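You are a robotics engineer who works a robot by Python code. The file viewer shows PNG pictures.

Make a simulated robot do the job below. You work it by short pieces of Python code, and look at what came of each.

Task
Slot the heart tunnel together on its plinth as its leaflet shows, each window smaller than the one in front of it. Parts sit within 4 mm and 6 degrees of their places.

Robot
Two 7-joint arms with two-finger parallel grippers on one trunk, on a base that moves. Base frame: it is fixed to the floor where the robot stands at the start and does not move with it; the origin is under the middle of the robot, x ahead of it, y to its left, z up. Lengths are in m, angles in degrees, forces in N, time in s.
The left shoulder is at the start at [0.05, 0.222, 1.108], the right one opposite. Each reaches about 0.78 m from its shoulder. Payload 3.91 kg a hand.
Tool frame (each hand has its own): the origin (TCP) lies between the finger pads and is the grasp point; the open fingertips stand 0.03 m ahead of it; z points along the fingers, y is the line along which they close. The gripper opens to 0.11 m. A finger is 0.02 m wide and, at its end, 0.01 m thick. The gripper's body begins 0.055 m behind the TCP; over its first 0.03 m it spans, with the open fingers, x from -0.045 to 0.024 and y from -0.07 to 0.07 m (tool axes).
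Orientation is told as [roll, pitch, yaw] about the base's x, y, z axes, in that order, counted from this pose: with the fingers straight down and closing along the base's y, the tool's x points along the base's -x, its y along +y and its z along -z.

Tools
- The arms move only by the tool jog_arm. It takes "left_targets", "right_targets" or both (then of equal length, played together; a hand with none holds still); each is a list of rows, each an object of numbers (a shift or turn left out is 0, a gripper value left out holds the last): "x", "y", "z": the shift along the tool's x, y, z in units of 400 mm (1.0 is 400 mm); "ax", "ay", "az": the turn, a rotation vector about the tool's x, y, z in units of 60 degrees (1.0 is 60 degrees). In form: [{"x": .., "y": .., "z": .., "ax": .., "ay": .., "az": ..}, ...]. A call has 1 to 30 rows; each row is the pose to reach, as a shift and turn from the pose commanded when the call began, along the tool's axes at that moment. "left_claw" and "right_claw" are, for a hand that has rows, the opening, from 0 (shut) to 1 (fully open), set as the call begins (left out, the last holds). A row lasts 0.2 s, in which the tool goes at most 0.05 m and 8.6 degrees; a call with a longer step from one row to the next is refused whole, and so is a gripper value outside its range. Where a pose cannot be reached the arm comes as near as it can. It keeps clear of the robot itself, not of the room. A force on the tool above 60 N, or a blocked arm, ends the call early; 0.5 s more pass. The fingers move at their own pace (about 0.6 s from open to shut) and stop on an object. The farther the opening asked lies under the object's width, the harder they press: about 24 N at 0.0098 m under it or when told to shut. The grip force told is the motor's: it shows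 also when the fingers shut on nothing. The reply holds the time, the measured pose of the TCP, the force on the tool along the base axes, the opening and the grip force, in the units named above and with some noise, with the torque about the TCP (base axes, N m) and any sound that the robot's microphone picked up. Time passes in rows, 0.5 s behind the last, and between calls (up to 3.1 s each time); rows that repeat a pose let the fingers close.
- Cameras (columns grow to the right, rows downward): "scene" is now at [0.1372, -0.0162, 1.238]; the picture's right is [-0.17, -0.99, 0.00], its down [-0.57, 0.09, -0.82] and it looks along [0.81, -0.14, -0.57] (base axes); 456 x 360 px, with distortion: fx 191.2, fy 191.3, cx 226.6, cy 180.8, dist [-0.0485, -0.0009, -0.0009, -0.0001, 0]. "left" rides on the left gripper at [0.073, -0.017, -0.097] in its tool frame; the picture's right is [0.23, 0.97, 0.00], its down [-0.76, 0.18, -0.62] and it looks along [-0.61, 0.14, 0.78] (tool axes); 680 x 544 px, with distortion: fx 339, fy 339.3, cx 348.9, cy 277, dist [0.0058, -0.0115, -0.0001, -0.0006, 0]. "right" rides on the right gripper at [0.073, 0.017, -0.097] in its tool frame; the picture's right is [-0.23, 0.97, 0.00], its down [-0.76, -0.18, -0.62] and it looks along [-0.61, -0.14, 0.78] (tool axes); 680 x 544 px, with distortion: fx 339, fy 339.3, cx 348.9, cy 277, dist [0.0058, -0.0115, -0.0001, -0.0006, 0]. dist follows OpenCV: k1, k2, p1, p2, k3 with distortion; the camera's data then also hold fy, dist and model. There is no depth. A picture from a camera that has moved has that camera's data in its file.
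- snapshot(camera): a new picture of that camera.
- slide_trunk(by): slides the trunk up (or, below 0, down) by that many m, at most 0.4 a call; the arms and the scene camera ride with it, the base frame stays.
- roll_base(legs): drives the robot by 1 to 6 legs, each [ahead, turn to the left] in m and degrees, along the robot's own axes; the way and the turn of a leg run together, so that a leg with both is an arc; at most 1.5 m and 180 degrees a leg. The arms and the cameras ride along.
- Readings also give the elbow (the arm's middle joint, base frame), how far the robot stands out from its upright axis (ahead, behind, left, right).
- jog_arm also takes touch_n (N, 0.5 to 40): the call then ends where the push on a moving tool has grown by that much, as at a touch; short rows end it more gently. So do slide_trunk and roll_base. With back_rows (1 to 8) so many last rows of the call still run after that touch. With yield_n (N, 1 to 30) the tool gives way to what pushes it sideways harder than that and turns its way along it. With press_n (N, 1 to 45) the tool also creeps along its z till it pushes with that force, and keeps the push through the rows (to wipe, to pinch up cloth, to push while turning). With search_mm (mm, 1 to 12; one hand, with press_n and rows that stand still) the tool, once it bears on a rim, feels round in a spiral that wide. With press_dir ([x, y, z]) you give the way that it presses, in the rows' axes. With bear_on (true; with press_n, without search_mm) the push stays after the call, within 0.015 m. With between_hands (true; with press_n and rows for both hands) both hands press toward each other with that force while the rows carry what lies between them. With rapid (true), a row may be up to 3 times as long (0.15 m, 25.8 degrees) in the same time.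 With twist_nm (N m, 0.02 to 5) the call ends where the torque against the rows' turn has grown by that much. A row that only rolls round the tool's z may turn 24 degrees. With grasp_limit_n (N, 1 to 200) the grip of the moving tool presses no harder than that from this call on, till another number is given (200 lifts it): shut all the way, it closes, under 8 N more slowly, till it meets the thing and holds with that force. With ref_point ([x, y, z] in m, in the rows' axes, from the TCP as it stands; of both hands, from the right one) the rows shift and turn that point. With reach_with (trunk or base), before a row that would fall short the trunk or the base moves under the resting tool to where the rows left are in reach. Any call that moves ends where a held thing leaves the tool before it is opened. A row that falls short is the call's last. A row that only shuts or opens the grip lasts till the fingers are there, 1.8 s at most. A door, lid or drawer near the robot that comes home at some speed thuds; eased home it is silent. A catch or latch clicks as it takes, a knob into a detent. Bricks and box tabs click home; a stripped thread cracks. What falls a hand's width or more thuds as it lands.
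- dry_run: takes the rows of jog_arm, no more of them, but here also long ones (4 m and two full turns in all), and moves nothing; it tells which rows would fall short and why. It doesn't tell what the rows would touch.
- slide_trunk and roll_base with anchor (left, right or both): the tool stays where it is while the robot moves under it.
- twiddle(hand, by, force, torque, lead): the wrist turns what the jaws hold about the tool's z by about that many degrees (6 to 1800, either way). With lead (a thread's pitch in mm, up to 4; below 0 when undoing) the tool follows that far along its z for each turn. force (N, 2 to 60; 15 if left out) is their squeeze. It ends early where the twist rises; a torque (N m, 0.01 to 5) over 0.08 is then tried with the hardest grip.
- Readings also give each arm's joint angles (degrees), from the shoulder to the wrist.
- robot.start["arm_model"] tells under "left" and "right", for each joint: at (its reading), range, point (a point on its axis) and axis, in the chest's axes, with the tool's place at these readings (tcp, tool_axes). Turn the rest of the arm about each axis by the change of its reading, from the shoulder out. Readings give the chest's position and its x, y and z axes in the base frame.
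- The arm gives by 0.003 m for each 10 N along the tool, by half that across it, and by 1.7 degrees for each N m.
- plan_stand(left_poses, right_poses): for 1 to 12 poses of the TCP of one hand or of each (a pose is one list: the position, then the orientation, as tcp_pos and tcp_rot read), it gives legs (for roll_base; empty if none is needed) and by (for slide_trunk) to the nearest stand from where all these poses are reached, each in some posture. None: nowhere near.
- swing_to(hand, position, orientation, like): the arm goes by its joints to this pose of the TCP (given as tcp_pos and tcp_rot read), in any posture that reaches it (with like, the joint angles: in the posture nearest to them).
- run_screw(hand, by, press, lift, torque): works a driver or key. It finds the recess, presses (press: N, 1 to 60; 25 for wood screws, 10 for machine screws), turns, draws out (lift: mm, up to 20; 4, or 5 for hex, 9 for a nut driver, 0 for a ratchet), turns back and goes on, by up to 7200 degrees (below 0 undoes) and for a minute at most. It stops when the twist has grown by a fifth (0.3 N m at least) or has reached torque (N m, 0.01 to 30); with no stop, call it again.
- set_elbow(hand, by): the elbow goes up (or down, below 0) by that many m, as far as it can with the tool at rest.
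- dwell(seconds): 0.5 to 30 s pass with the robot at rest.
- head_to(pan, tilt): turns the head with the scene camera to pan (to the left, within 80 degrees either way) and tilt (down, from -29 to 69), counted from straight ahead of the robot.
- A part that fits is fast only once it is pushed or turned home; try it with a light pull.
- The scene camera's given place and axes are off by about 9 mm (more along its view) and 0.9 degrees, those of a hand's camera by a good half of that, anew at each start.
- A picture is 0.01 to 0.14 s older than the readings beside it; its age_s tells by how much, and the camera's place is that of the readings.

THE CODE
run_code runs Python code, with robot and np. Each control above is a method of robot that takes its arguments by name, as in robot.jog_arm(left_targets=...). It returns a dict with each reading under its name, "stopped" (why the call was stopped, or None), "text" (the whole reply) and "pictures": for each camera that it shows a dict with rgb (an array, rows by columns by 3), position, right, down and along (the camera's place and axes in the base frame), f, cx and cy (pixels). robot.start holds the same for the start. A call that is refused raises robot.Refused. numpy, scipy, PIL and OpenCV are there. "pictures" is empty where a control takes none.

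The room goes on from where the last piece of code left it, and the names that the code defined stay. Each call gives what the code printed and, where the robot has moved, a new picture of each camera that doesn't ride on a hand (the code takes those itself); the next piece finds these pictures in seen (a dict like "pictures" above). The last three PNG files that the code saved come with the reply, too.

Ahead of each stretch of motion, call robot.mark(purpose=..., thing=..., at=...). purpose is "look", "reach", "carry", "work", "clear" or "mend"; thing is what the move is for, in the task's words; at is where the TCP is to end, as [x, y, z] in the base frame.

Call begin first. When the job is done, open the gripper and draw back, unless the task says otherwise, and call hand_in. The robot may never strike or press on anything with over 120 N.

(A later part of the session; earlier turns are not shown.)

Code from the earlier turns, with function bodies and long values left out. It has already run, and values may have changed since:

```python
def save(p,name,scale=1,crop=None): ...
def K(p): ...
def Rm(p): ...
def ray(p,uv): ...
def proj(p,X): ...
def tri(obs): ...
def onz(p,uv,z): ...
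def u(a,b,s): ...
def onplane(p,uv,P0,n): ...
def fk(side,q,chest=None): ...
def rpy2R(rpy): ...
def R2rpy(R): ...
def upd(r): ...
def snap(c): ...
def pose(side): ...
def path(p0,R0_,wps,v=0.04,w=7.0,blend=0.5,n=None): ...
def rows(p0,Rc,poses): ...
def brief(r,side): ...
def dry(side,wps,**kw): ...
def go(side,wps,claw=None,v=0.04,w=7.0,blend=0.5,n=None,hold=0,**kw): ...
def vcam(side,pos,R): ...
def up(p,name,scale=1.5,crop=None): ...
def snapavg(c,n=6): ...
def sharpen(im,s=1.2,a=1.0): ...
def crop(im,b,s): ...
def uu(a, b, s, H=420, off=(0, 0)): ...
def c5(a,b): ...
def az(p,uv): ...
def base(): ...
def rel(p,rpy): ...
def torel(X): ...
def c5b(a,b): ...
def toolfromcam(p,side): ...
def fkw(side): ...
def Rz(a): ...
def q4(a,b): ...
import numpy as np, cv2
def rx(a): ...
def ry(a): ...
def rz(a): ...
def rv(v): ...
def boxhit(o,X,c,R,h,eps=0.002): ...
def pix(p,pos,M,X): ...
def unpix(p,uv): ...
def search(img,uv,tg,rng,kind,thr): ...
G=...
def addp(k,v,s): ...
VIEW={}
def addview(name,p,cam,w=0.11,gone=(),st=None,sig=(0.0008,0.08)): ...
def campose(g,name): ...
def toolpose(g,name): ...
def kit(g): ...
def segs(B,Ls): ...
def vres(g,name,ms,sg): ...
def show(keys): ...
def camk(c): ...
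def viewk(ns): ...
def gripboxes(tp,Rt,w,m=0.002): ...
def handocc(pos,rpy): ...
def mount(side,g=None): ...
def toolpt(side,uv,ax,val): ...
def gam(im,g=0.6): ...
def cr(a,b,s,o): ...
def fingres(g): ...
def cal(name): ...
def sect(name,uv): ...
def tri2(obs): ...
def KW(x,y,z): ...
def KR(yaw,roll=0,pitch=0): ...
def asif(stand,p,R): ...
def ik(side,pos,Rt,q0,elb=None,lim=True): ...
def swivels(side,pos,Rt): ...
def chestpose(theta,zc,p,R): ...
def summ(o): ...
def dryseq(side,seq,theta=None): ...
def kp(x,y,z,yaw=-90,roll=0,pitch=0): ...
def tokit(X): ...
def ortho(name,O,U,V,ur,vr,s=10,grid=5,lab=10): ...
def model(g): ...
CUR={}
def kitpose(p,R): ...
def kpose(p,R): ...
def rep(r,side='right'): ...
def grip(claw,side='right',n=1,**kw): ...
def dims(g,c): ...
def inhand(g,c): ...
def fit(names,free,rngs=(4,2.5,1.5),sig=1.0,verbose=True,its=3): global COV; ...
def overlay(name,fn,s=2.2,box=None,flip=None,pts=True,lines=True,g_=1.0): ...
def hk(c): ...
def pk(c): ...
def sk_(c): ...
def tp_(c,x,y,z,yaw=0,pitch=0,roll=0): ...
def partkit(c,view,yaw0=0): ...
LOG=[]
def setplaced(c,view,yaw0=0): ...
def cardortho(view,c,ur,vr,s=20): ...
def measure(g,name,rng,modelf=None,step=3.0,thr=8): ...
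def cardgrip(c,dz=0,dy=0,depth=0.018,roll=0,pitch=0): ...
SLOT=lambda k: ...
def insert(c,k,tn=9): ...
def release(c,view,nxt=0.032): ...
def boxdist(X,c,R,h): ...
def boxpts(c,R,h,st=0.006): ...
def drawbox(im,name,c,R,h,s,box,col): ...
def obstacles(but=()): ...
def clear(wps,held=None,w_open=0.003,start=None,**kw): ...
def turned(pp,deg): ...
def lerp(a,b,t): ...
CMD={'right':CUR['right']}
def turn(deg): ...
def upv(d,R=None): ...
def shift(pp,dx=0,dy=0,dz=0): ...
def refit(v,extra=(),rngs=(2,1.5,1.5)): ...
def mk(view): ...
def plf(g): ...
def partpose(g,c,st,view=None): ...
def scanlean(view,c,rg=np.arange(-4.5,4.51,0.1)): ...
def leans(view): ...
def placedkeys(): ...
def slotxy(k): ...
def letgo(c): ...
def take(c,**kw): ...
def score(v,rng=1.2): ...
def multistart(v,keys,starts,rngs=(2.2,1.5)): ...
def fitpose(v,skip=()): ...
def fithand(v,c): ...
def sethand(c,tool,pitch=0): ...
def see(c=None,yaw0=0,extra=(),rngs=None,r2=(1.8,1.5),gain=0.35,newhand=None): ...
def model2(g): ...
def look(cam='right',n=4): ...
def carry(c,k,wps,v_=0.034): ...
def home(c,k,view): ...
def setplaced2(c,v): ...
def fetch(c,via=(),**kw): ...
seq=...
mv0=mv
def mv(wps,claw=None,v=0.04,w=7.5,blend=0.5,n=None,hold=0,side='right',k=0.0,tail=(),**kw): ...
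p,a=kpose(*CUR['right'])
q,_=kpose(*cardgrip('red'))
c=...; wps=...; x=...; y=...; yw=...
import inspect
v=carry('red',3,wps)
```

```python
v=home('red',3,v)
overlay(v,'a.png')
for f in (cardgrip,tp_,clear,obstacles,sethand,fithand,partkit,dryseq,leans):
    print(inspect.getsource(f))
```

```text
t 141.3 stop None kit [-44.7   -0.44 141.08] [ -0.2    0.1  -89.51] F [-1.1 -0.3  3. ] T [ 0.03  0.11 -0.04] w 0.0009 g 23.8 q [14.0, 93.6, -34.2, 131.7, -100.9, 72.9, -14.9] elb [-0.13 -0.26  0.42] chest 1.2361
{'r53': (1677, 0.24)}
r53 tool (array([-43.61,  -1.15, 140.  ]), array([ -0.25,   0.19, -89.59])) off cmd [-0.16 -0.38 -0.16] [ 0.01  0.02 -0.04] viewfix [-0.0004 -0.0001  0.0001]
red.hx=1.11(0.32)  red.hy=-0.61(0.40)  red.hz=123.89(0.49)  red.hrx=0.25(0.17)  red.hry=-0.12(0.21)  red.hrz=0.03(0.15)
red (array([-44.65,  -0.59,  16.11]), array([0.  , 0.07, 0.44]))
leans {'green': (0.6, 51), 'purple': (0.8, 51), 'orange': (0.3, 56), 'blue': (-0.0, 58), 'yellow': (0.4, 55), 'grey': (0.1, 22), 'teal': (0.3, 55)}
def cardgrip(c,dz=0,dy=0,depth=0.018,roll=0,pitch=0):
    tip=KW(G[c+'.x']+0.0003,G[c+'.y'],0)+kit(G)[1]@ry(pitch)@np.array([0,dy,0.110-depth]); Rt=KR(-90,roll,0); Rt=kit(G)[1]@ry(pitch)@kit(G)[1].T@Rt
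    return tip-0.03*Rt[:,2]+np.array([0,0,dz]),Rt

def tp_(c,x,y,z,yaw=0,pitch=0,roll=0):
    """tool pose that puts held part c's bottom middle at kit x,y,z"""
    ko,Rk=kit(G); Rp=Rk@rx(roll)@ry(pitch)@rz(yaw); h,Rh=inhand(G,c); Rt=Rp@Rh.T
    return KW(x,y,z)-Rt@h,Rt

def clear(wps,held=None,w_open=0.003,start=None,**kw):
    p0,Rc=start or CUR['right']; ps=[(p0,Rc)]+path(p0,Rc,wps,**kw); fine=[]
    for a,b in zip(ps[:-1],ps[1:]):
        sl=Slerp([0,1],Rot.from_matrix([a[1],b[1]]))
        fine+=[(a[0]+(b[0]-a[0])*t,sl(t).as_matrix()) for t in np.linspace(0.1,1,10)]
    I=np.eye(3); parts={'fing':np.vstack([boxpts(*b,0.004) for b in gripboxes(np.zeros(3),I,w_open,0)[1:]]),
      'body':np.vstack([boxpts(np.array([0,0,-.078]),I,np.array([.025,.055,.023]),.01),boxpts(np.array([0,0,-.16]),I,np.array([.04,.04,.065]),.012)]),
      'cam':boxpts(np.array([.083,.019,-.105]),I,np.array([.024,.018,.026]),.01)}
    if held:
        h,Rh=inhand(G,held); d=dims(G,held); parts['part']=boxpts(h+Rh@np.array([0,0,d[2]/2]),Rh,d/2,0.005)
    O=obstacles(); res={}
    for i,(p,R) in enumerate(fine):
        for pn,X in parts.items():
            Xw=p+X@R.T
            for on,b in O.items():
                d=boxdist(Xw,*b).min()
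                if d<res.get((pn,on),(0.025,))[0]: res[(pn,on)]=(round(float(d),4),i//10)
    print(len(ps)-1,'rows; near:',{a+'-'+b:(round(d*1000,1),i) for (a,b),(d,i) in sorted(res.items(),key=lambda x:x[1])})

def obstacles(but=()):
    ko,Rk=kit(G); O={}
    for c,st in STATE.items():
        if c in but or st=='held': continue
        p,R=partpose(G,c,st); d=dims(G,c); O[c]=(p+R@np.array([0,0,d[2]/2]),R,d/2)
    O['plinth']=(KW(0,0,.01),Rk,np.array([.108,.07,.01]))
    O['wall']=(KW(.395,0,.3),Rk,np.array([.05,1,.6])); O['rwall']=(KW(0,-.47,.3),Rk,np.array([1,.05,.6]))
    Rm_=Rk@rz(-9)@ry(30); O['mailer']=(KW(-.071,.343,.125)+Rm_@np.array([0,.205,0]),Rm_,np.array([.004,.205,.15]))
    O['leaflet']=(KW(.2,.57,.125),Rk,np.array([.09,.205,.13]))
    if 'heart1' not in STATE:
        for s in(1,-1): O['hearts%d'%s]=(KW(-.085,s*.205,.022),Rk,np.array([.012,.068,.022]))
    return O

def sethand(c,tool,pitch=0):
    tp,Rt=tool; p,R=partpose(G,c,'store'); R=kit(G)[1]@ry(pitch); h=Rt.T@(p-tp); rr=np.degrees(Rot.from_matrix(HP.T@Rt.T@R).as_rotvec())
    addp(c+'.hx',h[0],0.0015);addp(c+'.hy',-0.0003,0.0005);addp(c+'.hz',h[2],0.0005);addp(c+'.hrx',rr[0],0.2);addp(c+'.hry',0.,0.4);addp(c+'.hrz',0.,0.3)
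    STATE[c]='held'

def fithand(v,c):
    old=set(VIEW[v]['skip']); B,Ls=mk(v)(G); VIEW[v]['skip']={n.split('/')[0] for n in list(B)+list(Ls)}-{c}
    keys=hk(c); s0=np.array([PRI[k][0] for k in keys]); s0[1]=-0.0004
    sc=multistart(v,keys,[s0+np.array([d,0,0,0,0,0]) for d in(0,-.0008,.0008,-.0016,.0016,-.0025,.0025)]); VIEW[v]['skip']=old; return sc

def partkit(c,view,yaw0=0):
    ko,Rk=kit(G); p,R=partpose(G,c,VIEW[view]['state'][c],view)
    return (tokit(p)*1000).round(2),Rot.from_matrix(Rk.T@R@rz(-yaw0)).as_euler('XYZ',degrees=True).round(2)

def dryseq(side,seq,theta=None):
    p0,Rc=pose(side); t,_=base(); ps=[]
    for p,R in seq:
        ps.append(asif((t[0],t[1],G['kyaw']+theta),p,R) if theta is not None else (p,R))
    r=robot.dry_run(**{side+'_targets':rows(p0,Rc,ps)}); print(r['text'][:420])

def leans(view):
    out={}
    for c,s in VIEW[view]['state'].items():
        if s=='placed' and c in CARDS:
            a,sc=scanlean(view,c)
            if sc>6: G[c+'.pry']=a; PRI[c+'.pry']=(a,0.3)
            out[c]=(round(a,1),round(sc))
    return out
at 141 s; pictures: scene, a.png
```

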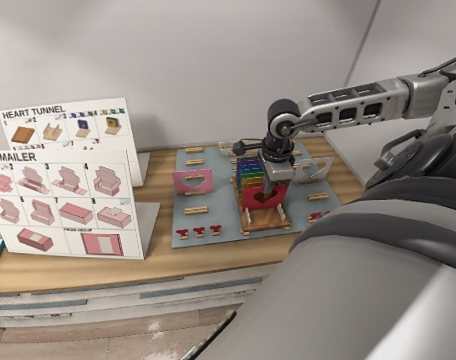

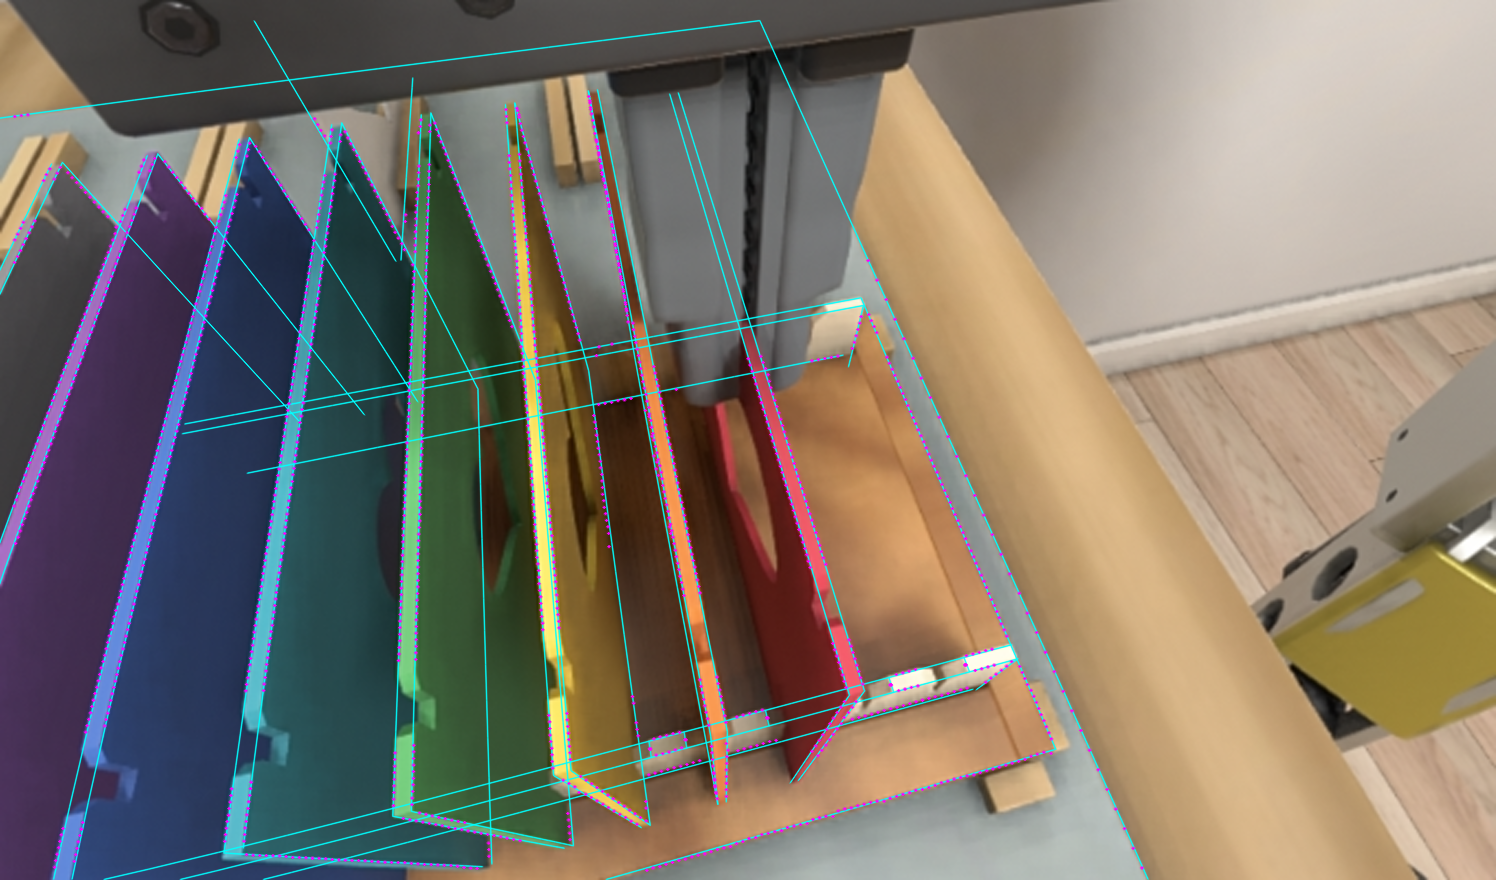

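```python
from PIL import Image
P=[];F=[]
for i in range(6):
    r=robot.snapshot(camera='left')
    if 'right_tcp_pos' in r: P.append(tokit(np.array(r['right_tcp_pos']))); F.append(r['right_contact_force'])
print(r.keys())
if P: print(np.mean(P,0)*1000,np.mean(F,0))
im=r['pictures']['left']['rgb']; Image.fromarray(im).resize((1360,1088),Image.BICUBIC).save('a.png')
print(LOG[-8:])
```

```text
dict_keys(['stopped', 'text', 'taken', 'pictures'])
[('r46', array([0.96, 0.06, 1.24]), array([ 0.12, -0.1 , -0.18])), ('r47', array([ 0.68,  0.39, -0.07]), array([0.03, 0.01, 0.11])), ('r48', array([-0.66, -0.81,  0.16]), array([0.34, 0.01, 0.08])), ('r49', array([-0.03,  0.12, -0.45]), array([-0.04, -0.02,  0.05])), ('r50', array([ 0.28, -0.92, -1.76]), array([-0.13, -0.14,  0.  ])), ('r51', array([0.84, 0.87, 1.21]), array([-0.28, -0.09,  0.2 ])), ('r52', array([-0.31,  0.37, -0.6 ]), array([ 0.05, -0.11, -0.35])), ('r53', array([-0.16, -0.38, -0.16]), array([ 0.01,  0.02, -0.04]))]
at 141 s; pictures: a.png
```

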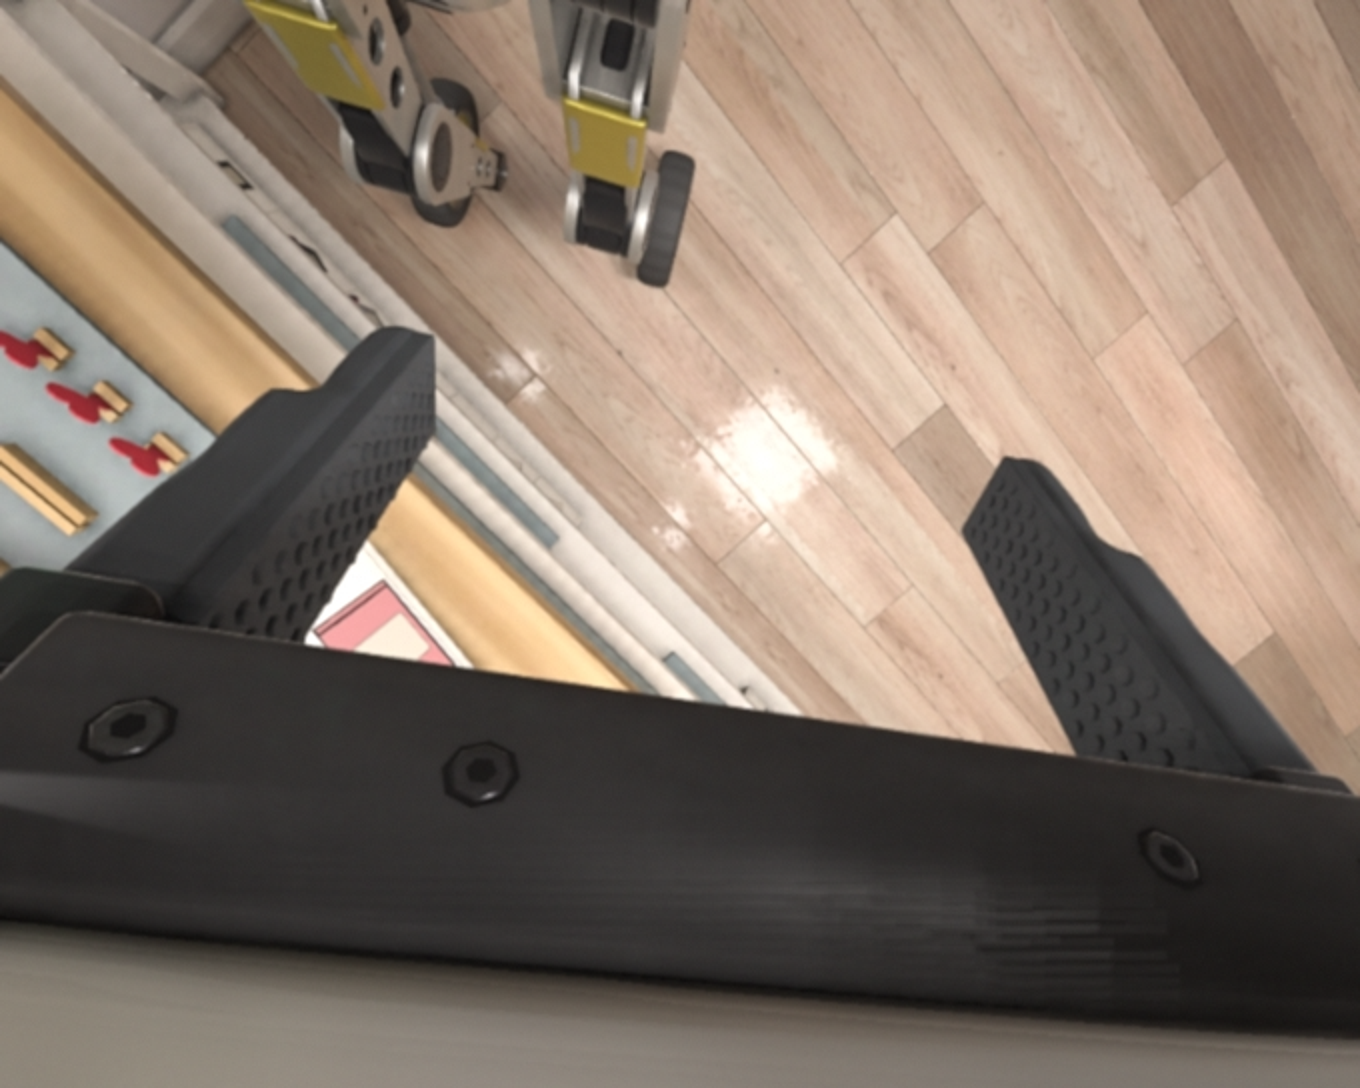

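```python
ims=[]
for n in ('r44','r45','r48','r49','r51','r52','r53'):
    st=[k for k,s in VIEW[n]['state'].items() if s=='held']
    print(n,st,kpose(*toolpose(G,n)), [round(G[s+'.hz']*1000,1) for s in st], np.round(tokit(VIEW[n]['p']['position'])*1000,1))
    im=overlay(n,None,s=5,box=(315,205,365,290),pts=False,lines=False,g_=0.7); ims.append(im)
Image.fromarray(np.hstack(ims)).save('a.png')
```

```text
r44 ['yellow'] (array([ -8.65,  -0.73, 139.82]), array([  0.16,  -0.2 , -89.68])) [np.float64(119.8)] [  9.2  73.3 236.4]
r45 [] (array([216.84, 204.76, 122.79]), array([ -0.04,   0.02, -89.76])) [] [233.3 278.  219.9]
r48 ['orange'] (array([-27.17,  -1.21, 155.58]), array([  0.46,  -0.06, -89.55])) [np.float64(122.9)] [-11.4  72.3 252.4]
r49 ['orange'] (array([-26.28,   0.1 , 143.32]), array([ -0.05,  -0.05, -89.62])) [np.float64(122.9)] [ -8.6  73.2 240.7]
r51 ['red'] (array([ 214.57, -204.38,  124.01]), array([ -0.22,  -0.03, -89.8 ])) [np.float64(123.9)] [ 230.3 -131.7  220.5]
r52 ['red'] (array([-44.21,  -0.21, 155.82]), array([ -0.2 ,  -0.03, -90.  ])) [np.float64(123.9)] [-26.9  72.5 253.5]
r53 ['red'] (array([-43.61,  -1.15, 140.  ]), array([ -0.25,   0.19, -89.59])) [np.float64(123.9)] [-26.4  72.5 236.5]
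at 141 s; pictures: a.png
```

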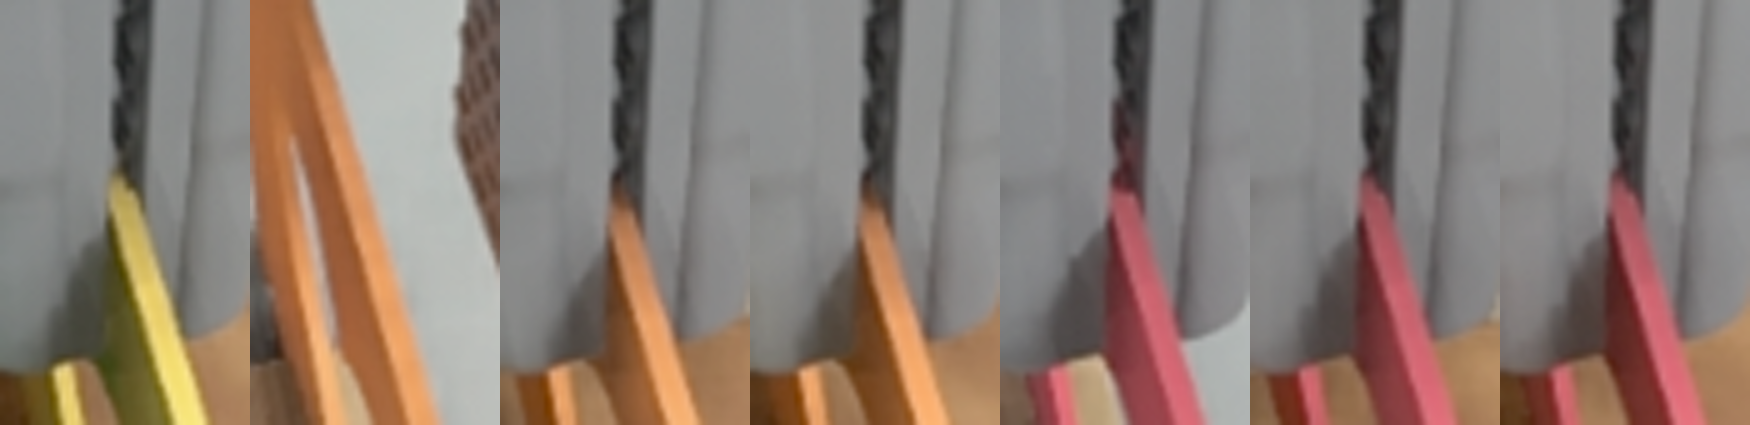

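```python
addp('red.hz',0.1203,0.0005); print(partkit('red',v))
setplaced2('red',v); print({k:round(G['red.p'+k]*1000,2) for k in 'xyz'})
letgo('red')
via=[kp(0.02,0.13,0.185)]
clear(via+[cardgrip('pink',0.046),cardgrip('pink')],w_open=0.024,v=0.034,blend=0.6)
v=fetch('pink',via=via)
overlay(v,'a.png')
```

```text
(array([-44.64,  -0.58,  19.7 ]), array([0.  , 0.07, 0.44]))
{'x': np.float64(-44.67), 'y': np.float64(-0.2), 'z': np.float64(19.7)}
t 141.9 stop None kit [-43.93  -0.97 140.68] [ -0.2    0.1  -89.61] F [-0.3  0.6  0.2] T [-0.04  0.   -0.01] w 0.0078 g 0.0 q [13.9, 93.5, -34.3, 131.6, -101.0, 72.9, -14.9] elb [-0.13 -0.26  0.42] chest 1.236
t 142.8 stop None kit [-42.94  -1.22 177.28] [ -0.2    0.1  -89.61] F [ 0.9 -0.2  0.2] T [ 0.01 -0.    0.01] w 0.0078 g 0.0 q [17.5, 97.4, -30.8, 133.2, -93.8, 75.9, -16.0] elb [-0.14 -0.26  0.44] chest 1.2361
10 rows; near: {'fing-pink': (7.1, 8), 'fing-orange': (15.7, 0), 'fing-yellow': (17.5, 1), 'fing-red': (17.6, 0), 'fing-green': (19.6, 2), 'fing-teal': (23.6, 3)}
t 145.1 stop None kit [ 60.99 205.46 123.68] [  0.     0.4  -90.11] F [-0.3 -0.1 -0.7] T [ 0.01  0.01 -0.01] w 0.0238 g 0.0 q [56.3, 41.9, -58.7, 89.7, -114.3, 96.5, -16.7] elb [-0.04 -0.06  0.29] chest 1.2374
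Traceback (most recent call last):
  File "code71", line 8, in fetch
    return see()
  File "code66", line 29, in see
    v=look(); fitpose(v,{c}|{n for n,s in STATE.items() if s=='placed' and n in CARDS})
  File "code66", line 48, in look
    v=look0(cam,n); y=tokit(VIEW[v]['p']['position'])[1]
  File "code35", line 123, in look
    NV[0]+=1; name='%s%d'%(cam[0],NV[0]); p=snapavg(cam,n); P[name]=p
                                                            ~^^^^^^
TypeError: list indices must be integers or slices, not str
at 145 s; pictures: scene
```

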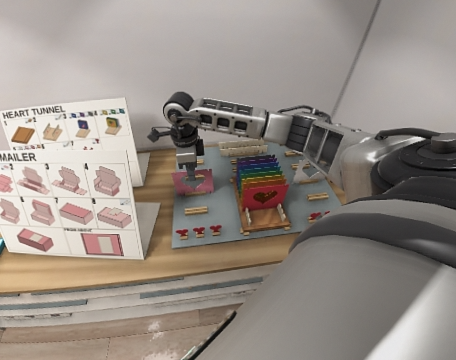

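```python
P={n:VIEW[n]['p'] for n in VIEW}
import types
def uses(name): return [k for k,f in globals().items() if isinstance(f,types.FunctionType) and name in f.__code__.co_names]
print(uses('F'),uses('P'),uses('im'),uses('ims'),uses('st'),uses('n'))
v=see(); overlay(v,'a.png')
```

```text
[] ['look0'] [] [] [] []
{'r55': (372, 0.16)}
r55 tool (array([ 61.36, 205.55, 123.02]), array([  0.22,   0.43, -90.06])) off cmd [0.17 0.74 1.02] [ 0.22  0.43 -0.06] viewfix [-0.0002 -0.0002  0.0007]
at 145 s; pictures: a.png
```

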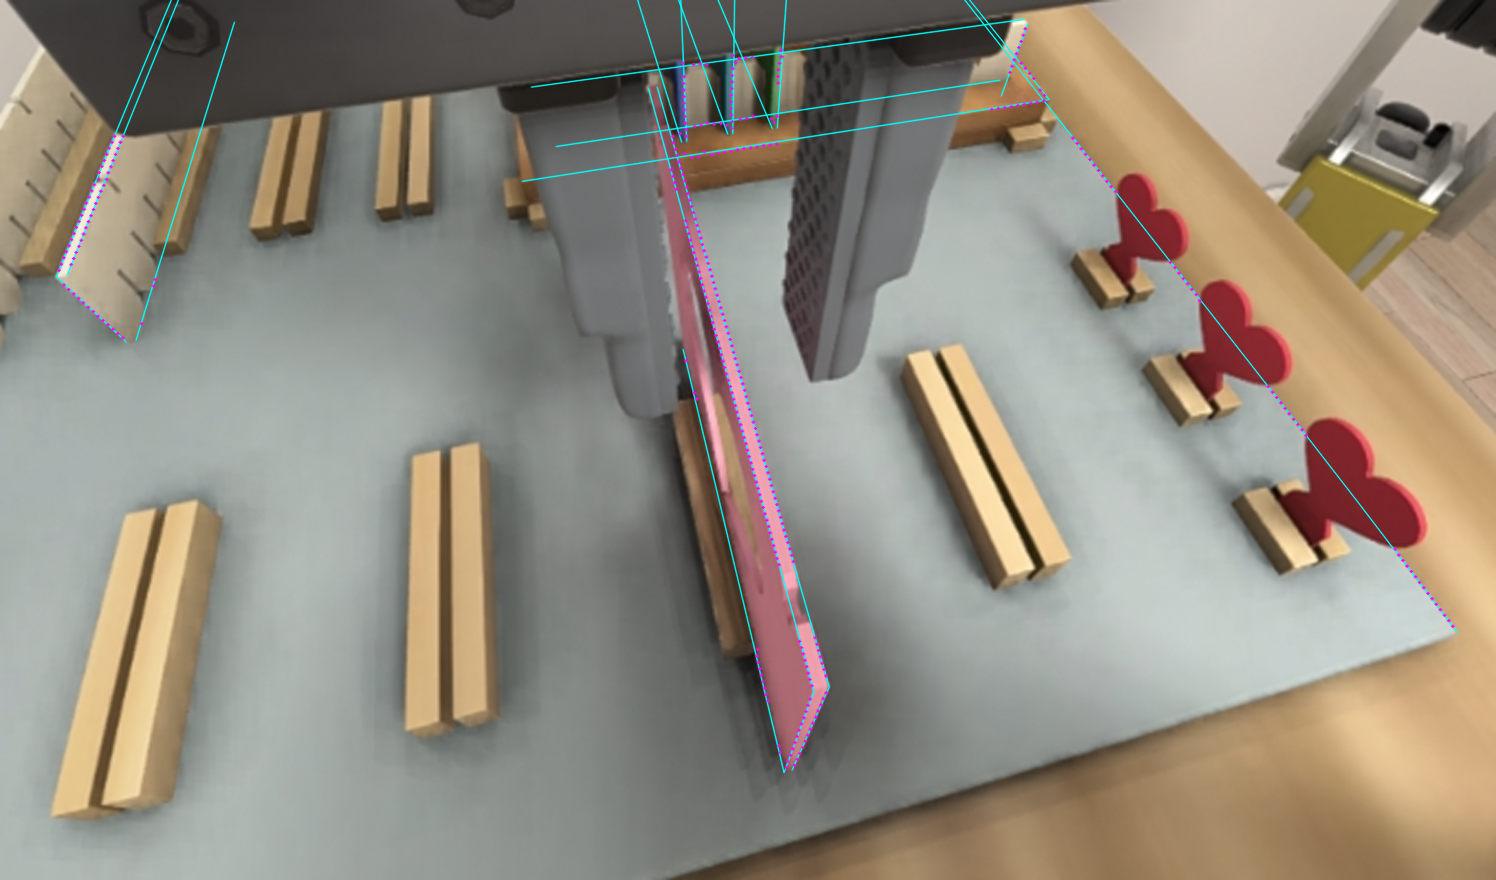

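```python
c='pink'; v=take(c)
x,y,yw=slotxy(2); x0,y0=G[c+'.x'],G[c+'.y']
wps=[tp_(c,x0,y0,.035,0),tp_(c,x0-0.012,y0-0.008,.066,0),tp_(c,-0.05,0.160,.072,0),tp_(c,-0.078,0.125,.072,0),tp_(c,-0.076,0.03,.072,yw),tp_(c,x-0.002,y,.066,yw)]
clear(wps+[tp_(c,x,y,.055,yw)],c,v=0.034,blend=0.7)
Image.fromarray(np.hstack([overlay(n,None,s=5,box=(315,205,365,290),pts=False,lines=False,g_=0.7) for n in ('r44','r49','r53',v)])).save('a.png')
```

```text
t 145.7 stop None kit [ 60.42 203.99 123.18] [  0.2   -0.1  -89.91] F [-0.3  1.3  1.9] T [-0.   -0.01  0.  ] w 0.0009 g 24.5 q [56.2, 42.1, -58.7, 90.2, -114.7, 96.4, -16.4] elb [-0.04 -0.07  0.29] chest 1.2374
{'r56': (359, 0.12)}
r56 tool (array([ 60.73, 204.85, 122.95]), array([  0.13,  -0.17, -90.06])) off cmd [-0.38  0.38  1.41] [ 0.23  0.03 -0.08] viewfix [-0.0003 -0.001   0.0006]
pink.hx=-0.91(0.25)  pink.hy=-0.48(0.21)  pink.hz=122.85(0.49)  pink.hrx=-0.07(0.14)  pink.hry=0.09(0.10)  pink.hrz=0.08(0.14)
pink (array([ 60.62, 204.22,   0.1 ]), array([ 0.06, -0.08,  0.02]))
13 rows; near: {'part-rail2': (8.4, 12), 'part-rail1': (8.5, 12), 'part-red': (15.9, 12), 'fing-red': (18.9, 12)}
at 146 s; pictures: scene, a.png
```

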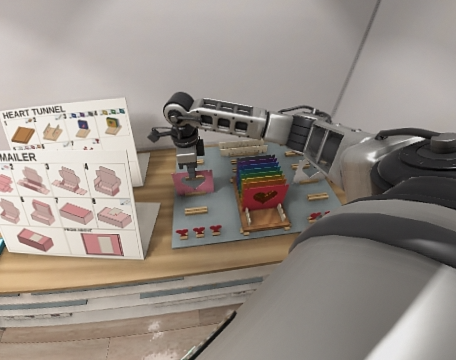

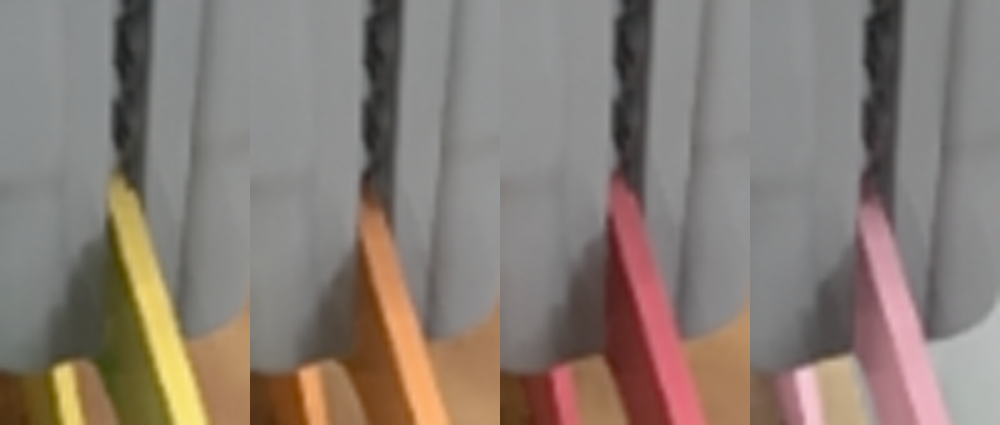

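```python
v=carry('pink',2,wps); overlay(v,'a.png')
```

```text
13 rows; near: {'part-rail2': (8.4, 12), 'part-rail1': (8.5, 12), 'part-red': (15.9, 12), 'fing-red': (18.9, 12)}
t 149.7 stop None kit [-62.29   0.17 156.28] [  0.1   -0.2  -89.61] F [0.  1.  0.9] T [-0.03  0.05 -0.02] w 0.0009 g 24.0 q [41.3, 94.8, -59.0, 136.5, -100.6, 75.2, -12.5] elb [-0.14 -0.27  0.42] chest 1.2379
{'r57': (1779, 0.21)}
r57 tool (array([-61.34,   0.16, 156.33]), array([  0.09,  -0.11, -89.6 ])) off cmd [ 0.95 -0.52  0.98] [ 0.01 -0.03  0.14] viewfix [-0.0003 -0.0007 -0.    ]
pink.hx=-0.91(0.25)  pink.hy=-0.57(0.10)  pink.hz=122.85(0.49)  pink.hrx=-0.14(0.14)  pink.hry=0.14(0.06)  pink.hrz=-0.03(0.12)
pink (array([-61.66,  -0.56,  33.5 ]), array([-0.05,  0.02,  0.37]))
rail1.px=0.38(0.13)  rail2.px=0.93(0.60)
leans {'green': (0.9, 54), 'purple': (1.5, 52), 'orange': (1.0, 52), 'blue': (0.6, 55), 'yellow': (0.5, 59), 'red': (0.2, 57), 'teal': (0.8, 54)}
at 150 s; pictures: scene, a.png
```

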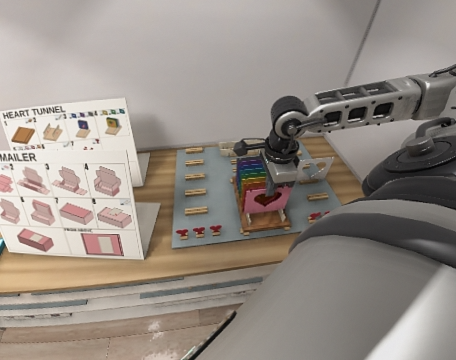

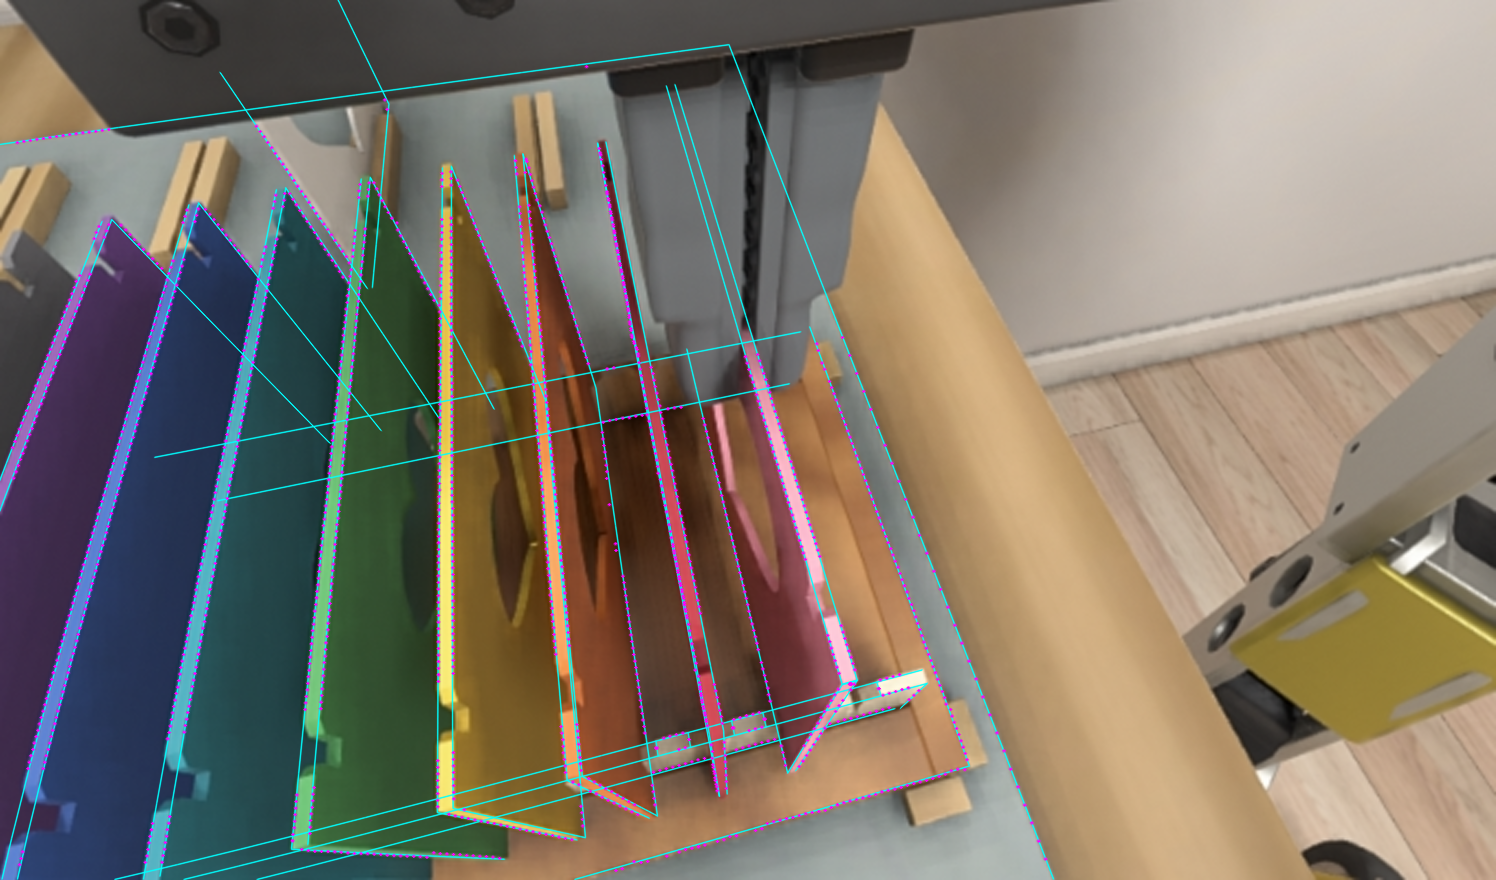

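```python
v=home('pink',2,v)
```

```text
t 151.6 stop stopped in row 6 (right hand): the force on the tool changed by as much as was asked; the commanded pose now lies on the row's line, as far along as the tool got kit [-62.69   0.29 141.78] [  0.1   -0.1  -89.61] F [-0.  -0.9  1. ] T [-0.05  0.07  0.01] w 0.0009 g 23.6 q [39.7, 93.7, -60.2, 135.8, -103.1, 73.7, -11.8] elb [-0.14 -0.26  0.42] chest 1.2378
    ["stopped in row 6 (right hand): the force on the tool changed by as much as was asked; the commanded pose now lies on the row's line, as far along as the tool got"]
{'r58': (1717, 0.2)}
r58 tool (array([-62.2 ,   0.68, 142.78]), array([  0.1 ,  -0.18, -89.57])) off cmd [ 0.29 -0.11  1.5 ] [-0.04 -0.06  0.12] viewfix [-0.0005 -0.0008  0.0005]
pink.hx=-1.03(0.25)  pink.hy=-0.89(0.14)  pink.hz=122.83(0.49)  pink.hrx=-0.17(0.13)  pink.hry=0.32(0.09)  pink.hrz=-0.01(0.13)
pink (array([-62.7 ,  -0.15,  19.96]), array([-0.07,  0.14,  0.43]))
leans {'green': (0.7, 57), 'purple': (1.4, 45), 'orange': (1.5, 53), 'blue': (0.4, 54), 'yellow': (0.3, 59), 'red': (0.1, 58), 'teal': (0.6, 54)}
at 152 s; pictures: scene
```

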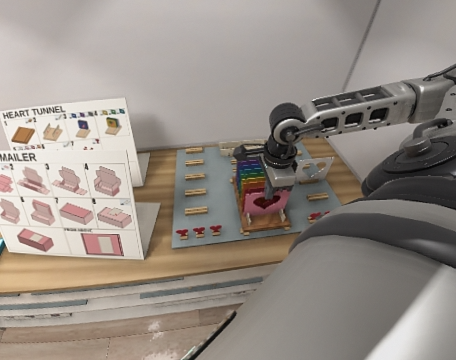

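```python
setplaced2('pink',v); letgo('pink')
via=[kp(0.02,-0.135,0.185)]
clear(via+[cardgrip('white',0.046),cardgrip('white')],w_open=0.024,v=0.034,blend=0.6)
v=fetch('white',via=via)
overlay(v,'a.png')
```

```text
t 152.2 stop None kit [-62.58   0.38 141.78] [  0.1   -0.1  -89.61] F [-0.3  0.  -0.8] T [ 0.03 -0.02 -0.02] w 0.0081 g 0.0 q [39.7, 93.7, -60.2, 135.8, -103.1, 73.7, -11.8] elb [-0.14 -0.26  0.42] chest 1.2378
t 153.0 stop None kit [-62.21   1.97 179.98] [  0.1   -0.1  -89.61] F [ 0.5 -0.3  0.5] T [-0.02 -0.02  0.  ] w 0.0081 g 0.2 q [43.3, 96.0, -55.7, 137.8, -96.4, 78.4, -12.8] elb [-0.14 -0.27  0.43] chest 1.2378
10 rows; near: {'fing-white': (7.2, 8), 'fing-red': (18.2, 0), 'fing-orange': (18.6, 1), 'fing-pink': (18.7, 1), 'fing-yellow': (20.5, 2), 'fing-green': (22.0, 3)}
t 155.4 stop None kit [  60.52 -206.34  122.18] [  0.1   -0.   -90.11] F [0.2 0.5 0.2] T [-0.01 -0.01 -0.01] w 0.0239 g 0.0 q [41.1, 105.3, -73.3, 95.3, -79.6, 58.4, -67.3] elb [-0.17 -0.29  0.46] chest 1.2378
{'r59': (360, 0.15)}
r59 tool (array([  62.09, -204.59,  122.61]), array([  0.14,  -0.02, -90.07])) off cmd [0.41 0.88 0.61] [ 0.14 -0.02 -0.07] viewfix [0.0004 0.0012 0.0006]
at 155 s; pictures: scene, a.png
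```

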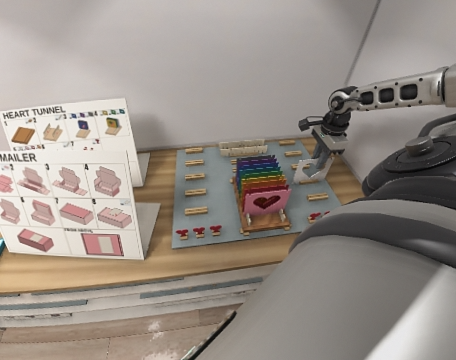

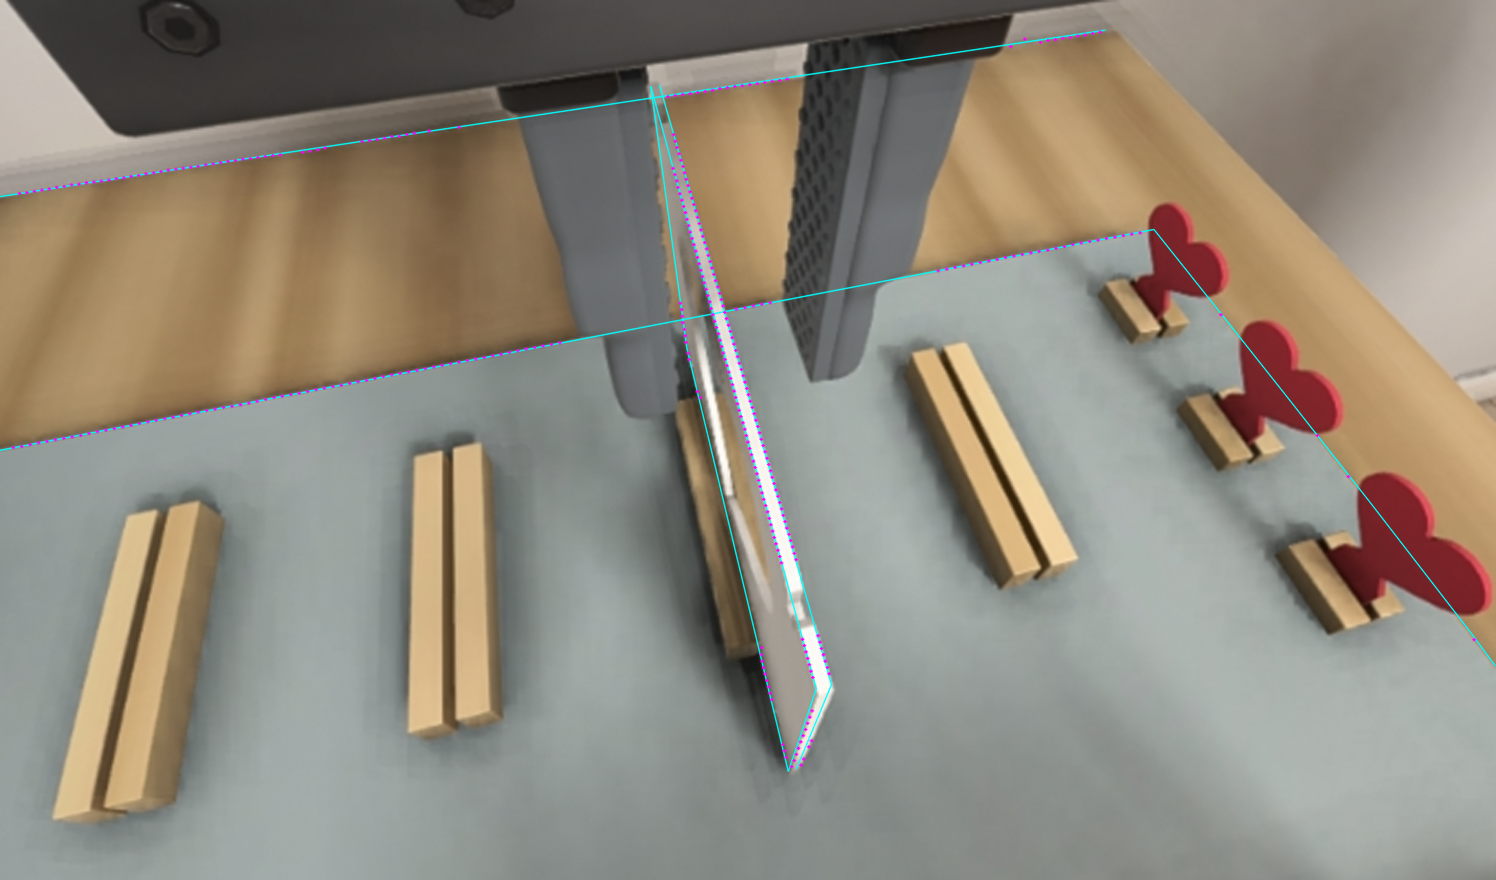

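```python
c='white'; v=take(c)
x,y,yw=slotxy(1); x0,y0=G[c+'.x'],G[c+'.y']
wps=[tp_(c,x0,y0,.035,0),tp_(c,x0-0.012,y0+0.008,.066,0),tp_(c,-0.065,-0.160,.072,0),tp_(c,-0.094,-0.120,.072,0),tp_(c,-0.092,-0.03,.072,yw),tp_(c,x-0.002,y,.066,yw)]
clear(wps+[tp_(c,x,y,.055,yw)],c,v=0.034,blend=0.7)
p0,Rc=CUR['right']; ps=path(p0,Rc,wps+[tp_(c,x,y,.055,yw)],0.034,7.5,0.7,None)+[tp_(c,x,y,.02,yw)]
print(robot.dry_run(right_targets=rows(p0,Rc,ps))['text'])
Image.fromarray(np.hstack([overlay(n,None,s=5,box=(315,205,365,290),pts=False,lines=False,g_=0.7) for n in ('r44','r49','r53',v)])).save('a.png')
```

```text
t 156.1 stop None kit [  62.3  -204.62  123.08] [ -0.2    0.1  -90.11] F [ 0.5 -0.   1.5] T [ 0.03  0.02 -0.02] w 0.0016 g 24.1 q [41.0, 105.3, -72.9, 95.5, -80.1, 58.9, -66.8] elb [-0.17 -0.28  0.46] chest 1.2378
{'r60': (320, 0.19)}
r60 tool (array([  62.78, -203.85,  124.99]), array([ -0.19,   0.02, -90.02])) off cmd [1.28 2.02 3.27] [-0.13  0.01 -0.05] viewfix [0.0006 0.0005 0.0014]
white.hx=0.13(0.26)  white.hy=-0.68(0.20)  white.hz=124.87(0.49)  white.hrx=0.25(0.15)  white.hry=0.01(0.09)  white.hrz=0.11(0.15)
white (array([  62.06, -204.14,    0.12]), array([0.06, 0.03, 0.1 ]))
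13 rows; near: {'part-rail2': (8.4, 12), 'part-rail1': (8.5, 12), 'part-pink': (15.6, 12), 'fing-pink': (20.4, 12)}
every row is in reach
at 156 s; pictures: scene, a.png
```

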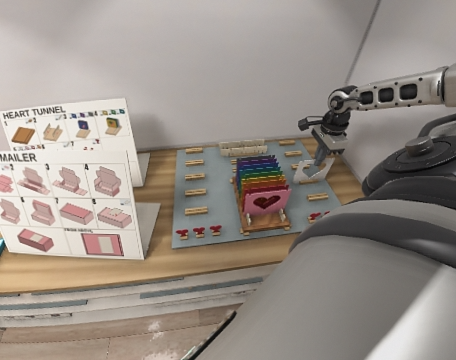

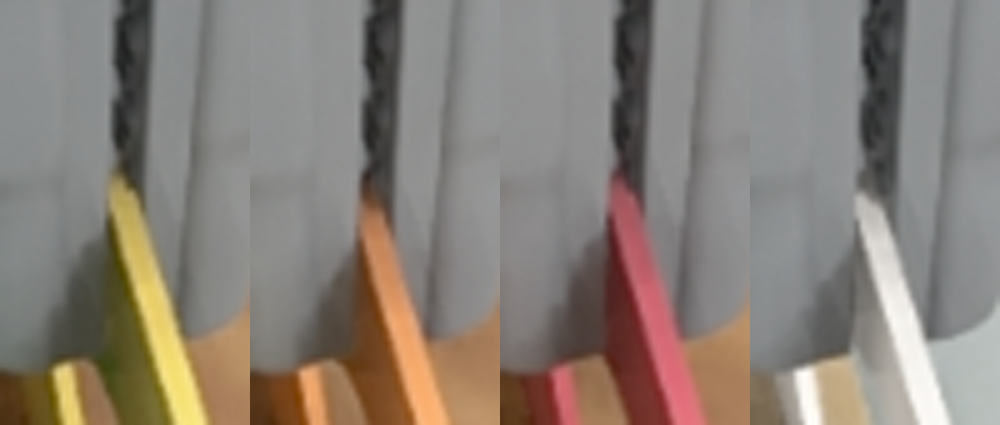

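```python
addp('white.hz',0.1231,0.0005)
d_=kit(G)[1]@np.array([-0.0002,-0.0004,-0.0017]); CUR['right']=(CUR['right'][0]+d_,CUR['right'][1]); CMD['right']=(CMD['right'][0]+0.35*d_,CMD['right'][1])
wps=[tp_(c,x0+0.0005,y0+0.001,.035,0),tp_(c,x0-0.012,y0+0.008,.066,0),tp_(c,-0.065,-0.160,.072,0),tp_(c,-0.094,-0.120,.072,0),tp_(c,-0.092,-0.03,.072,yw),tp_(c,x-0.002,y,.066,yw)]
v=carry('white',1,wps); overlay(v,'a.png')
```

```text
13 rows; near: {'part-rail2': (8.4, 12), 'part-rail1': (8.5, 12), 'part-pink': (15.6, 12), 'fing-pink': (18.7, 12)}
t 160.0 stop None kit [-80.54  -0.4  156.28] [ -0.4    0.2  -89.61] F [ 0.8 -0.1 -0.1] T [ 0.03 -0.01 -0.02] w 0.0016 g 24.0 q [34.9, 96.2, -54.0, 140.2, -101.4, 74.4, -9.3] elb [-0.14 -0.27  0.43] chest 1.2368
{'r61': (1637, 0.22)}
r61 tool (array([-80.13,  -0.14, 156.1 ]), array([ -0.31,   0.1 , -89.54])) off cmd [-0.46 -0.44  0.5 ] [-0.06  0.12  0.22] viewfix [-0.0008 -0.0007  0.0011]
white.hx=0.30(0.24)  white.hy=-0.35(0.11)  white.hz=123.01(0.49)  white.hrx=0.22(0.14)  white.hry=0.00(0.06)  white.hrz=0.04(0.12)
white (array([-80.69,  -0.52,  33.1 ]), array([-0.09,  0.1 ,  0.5 ]))
rail1.px=0.13(0.15)  rail2.px=0.93(0.60)
leans {'green': (0.9, 54), 'pink': (0.1, 54), 'orange': (1.3, 55), 'blue': (0.5, 54), 'yellow': (0.5, 60), 'red': (0.2, 52), 'teal': (0.8, 60)}
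at 160 s; pictures: scene, a.png
```

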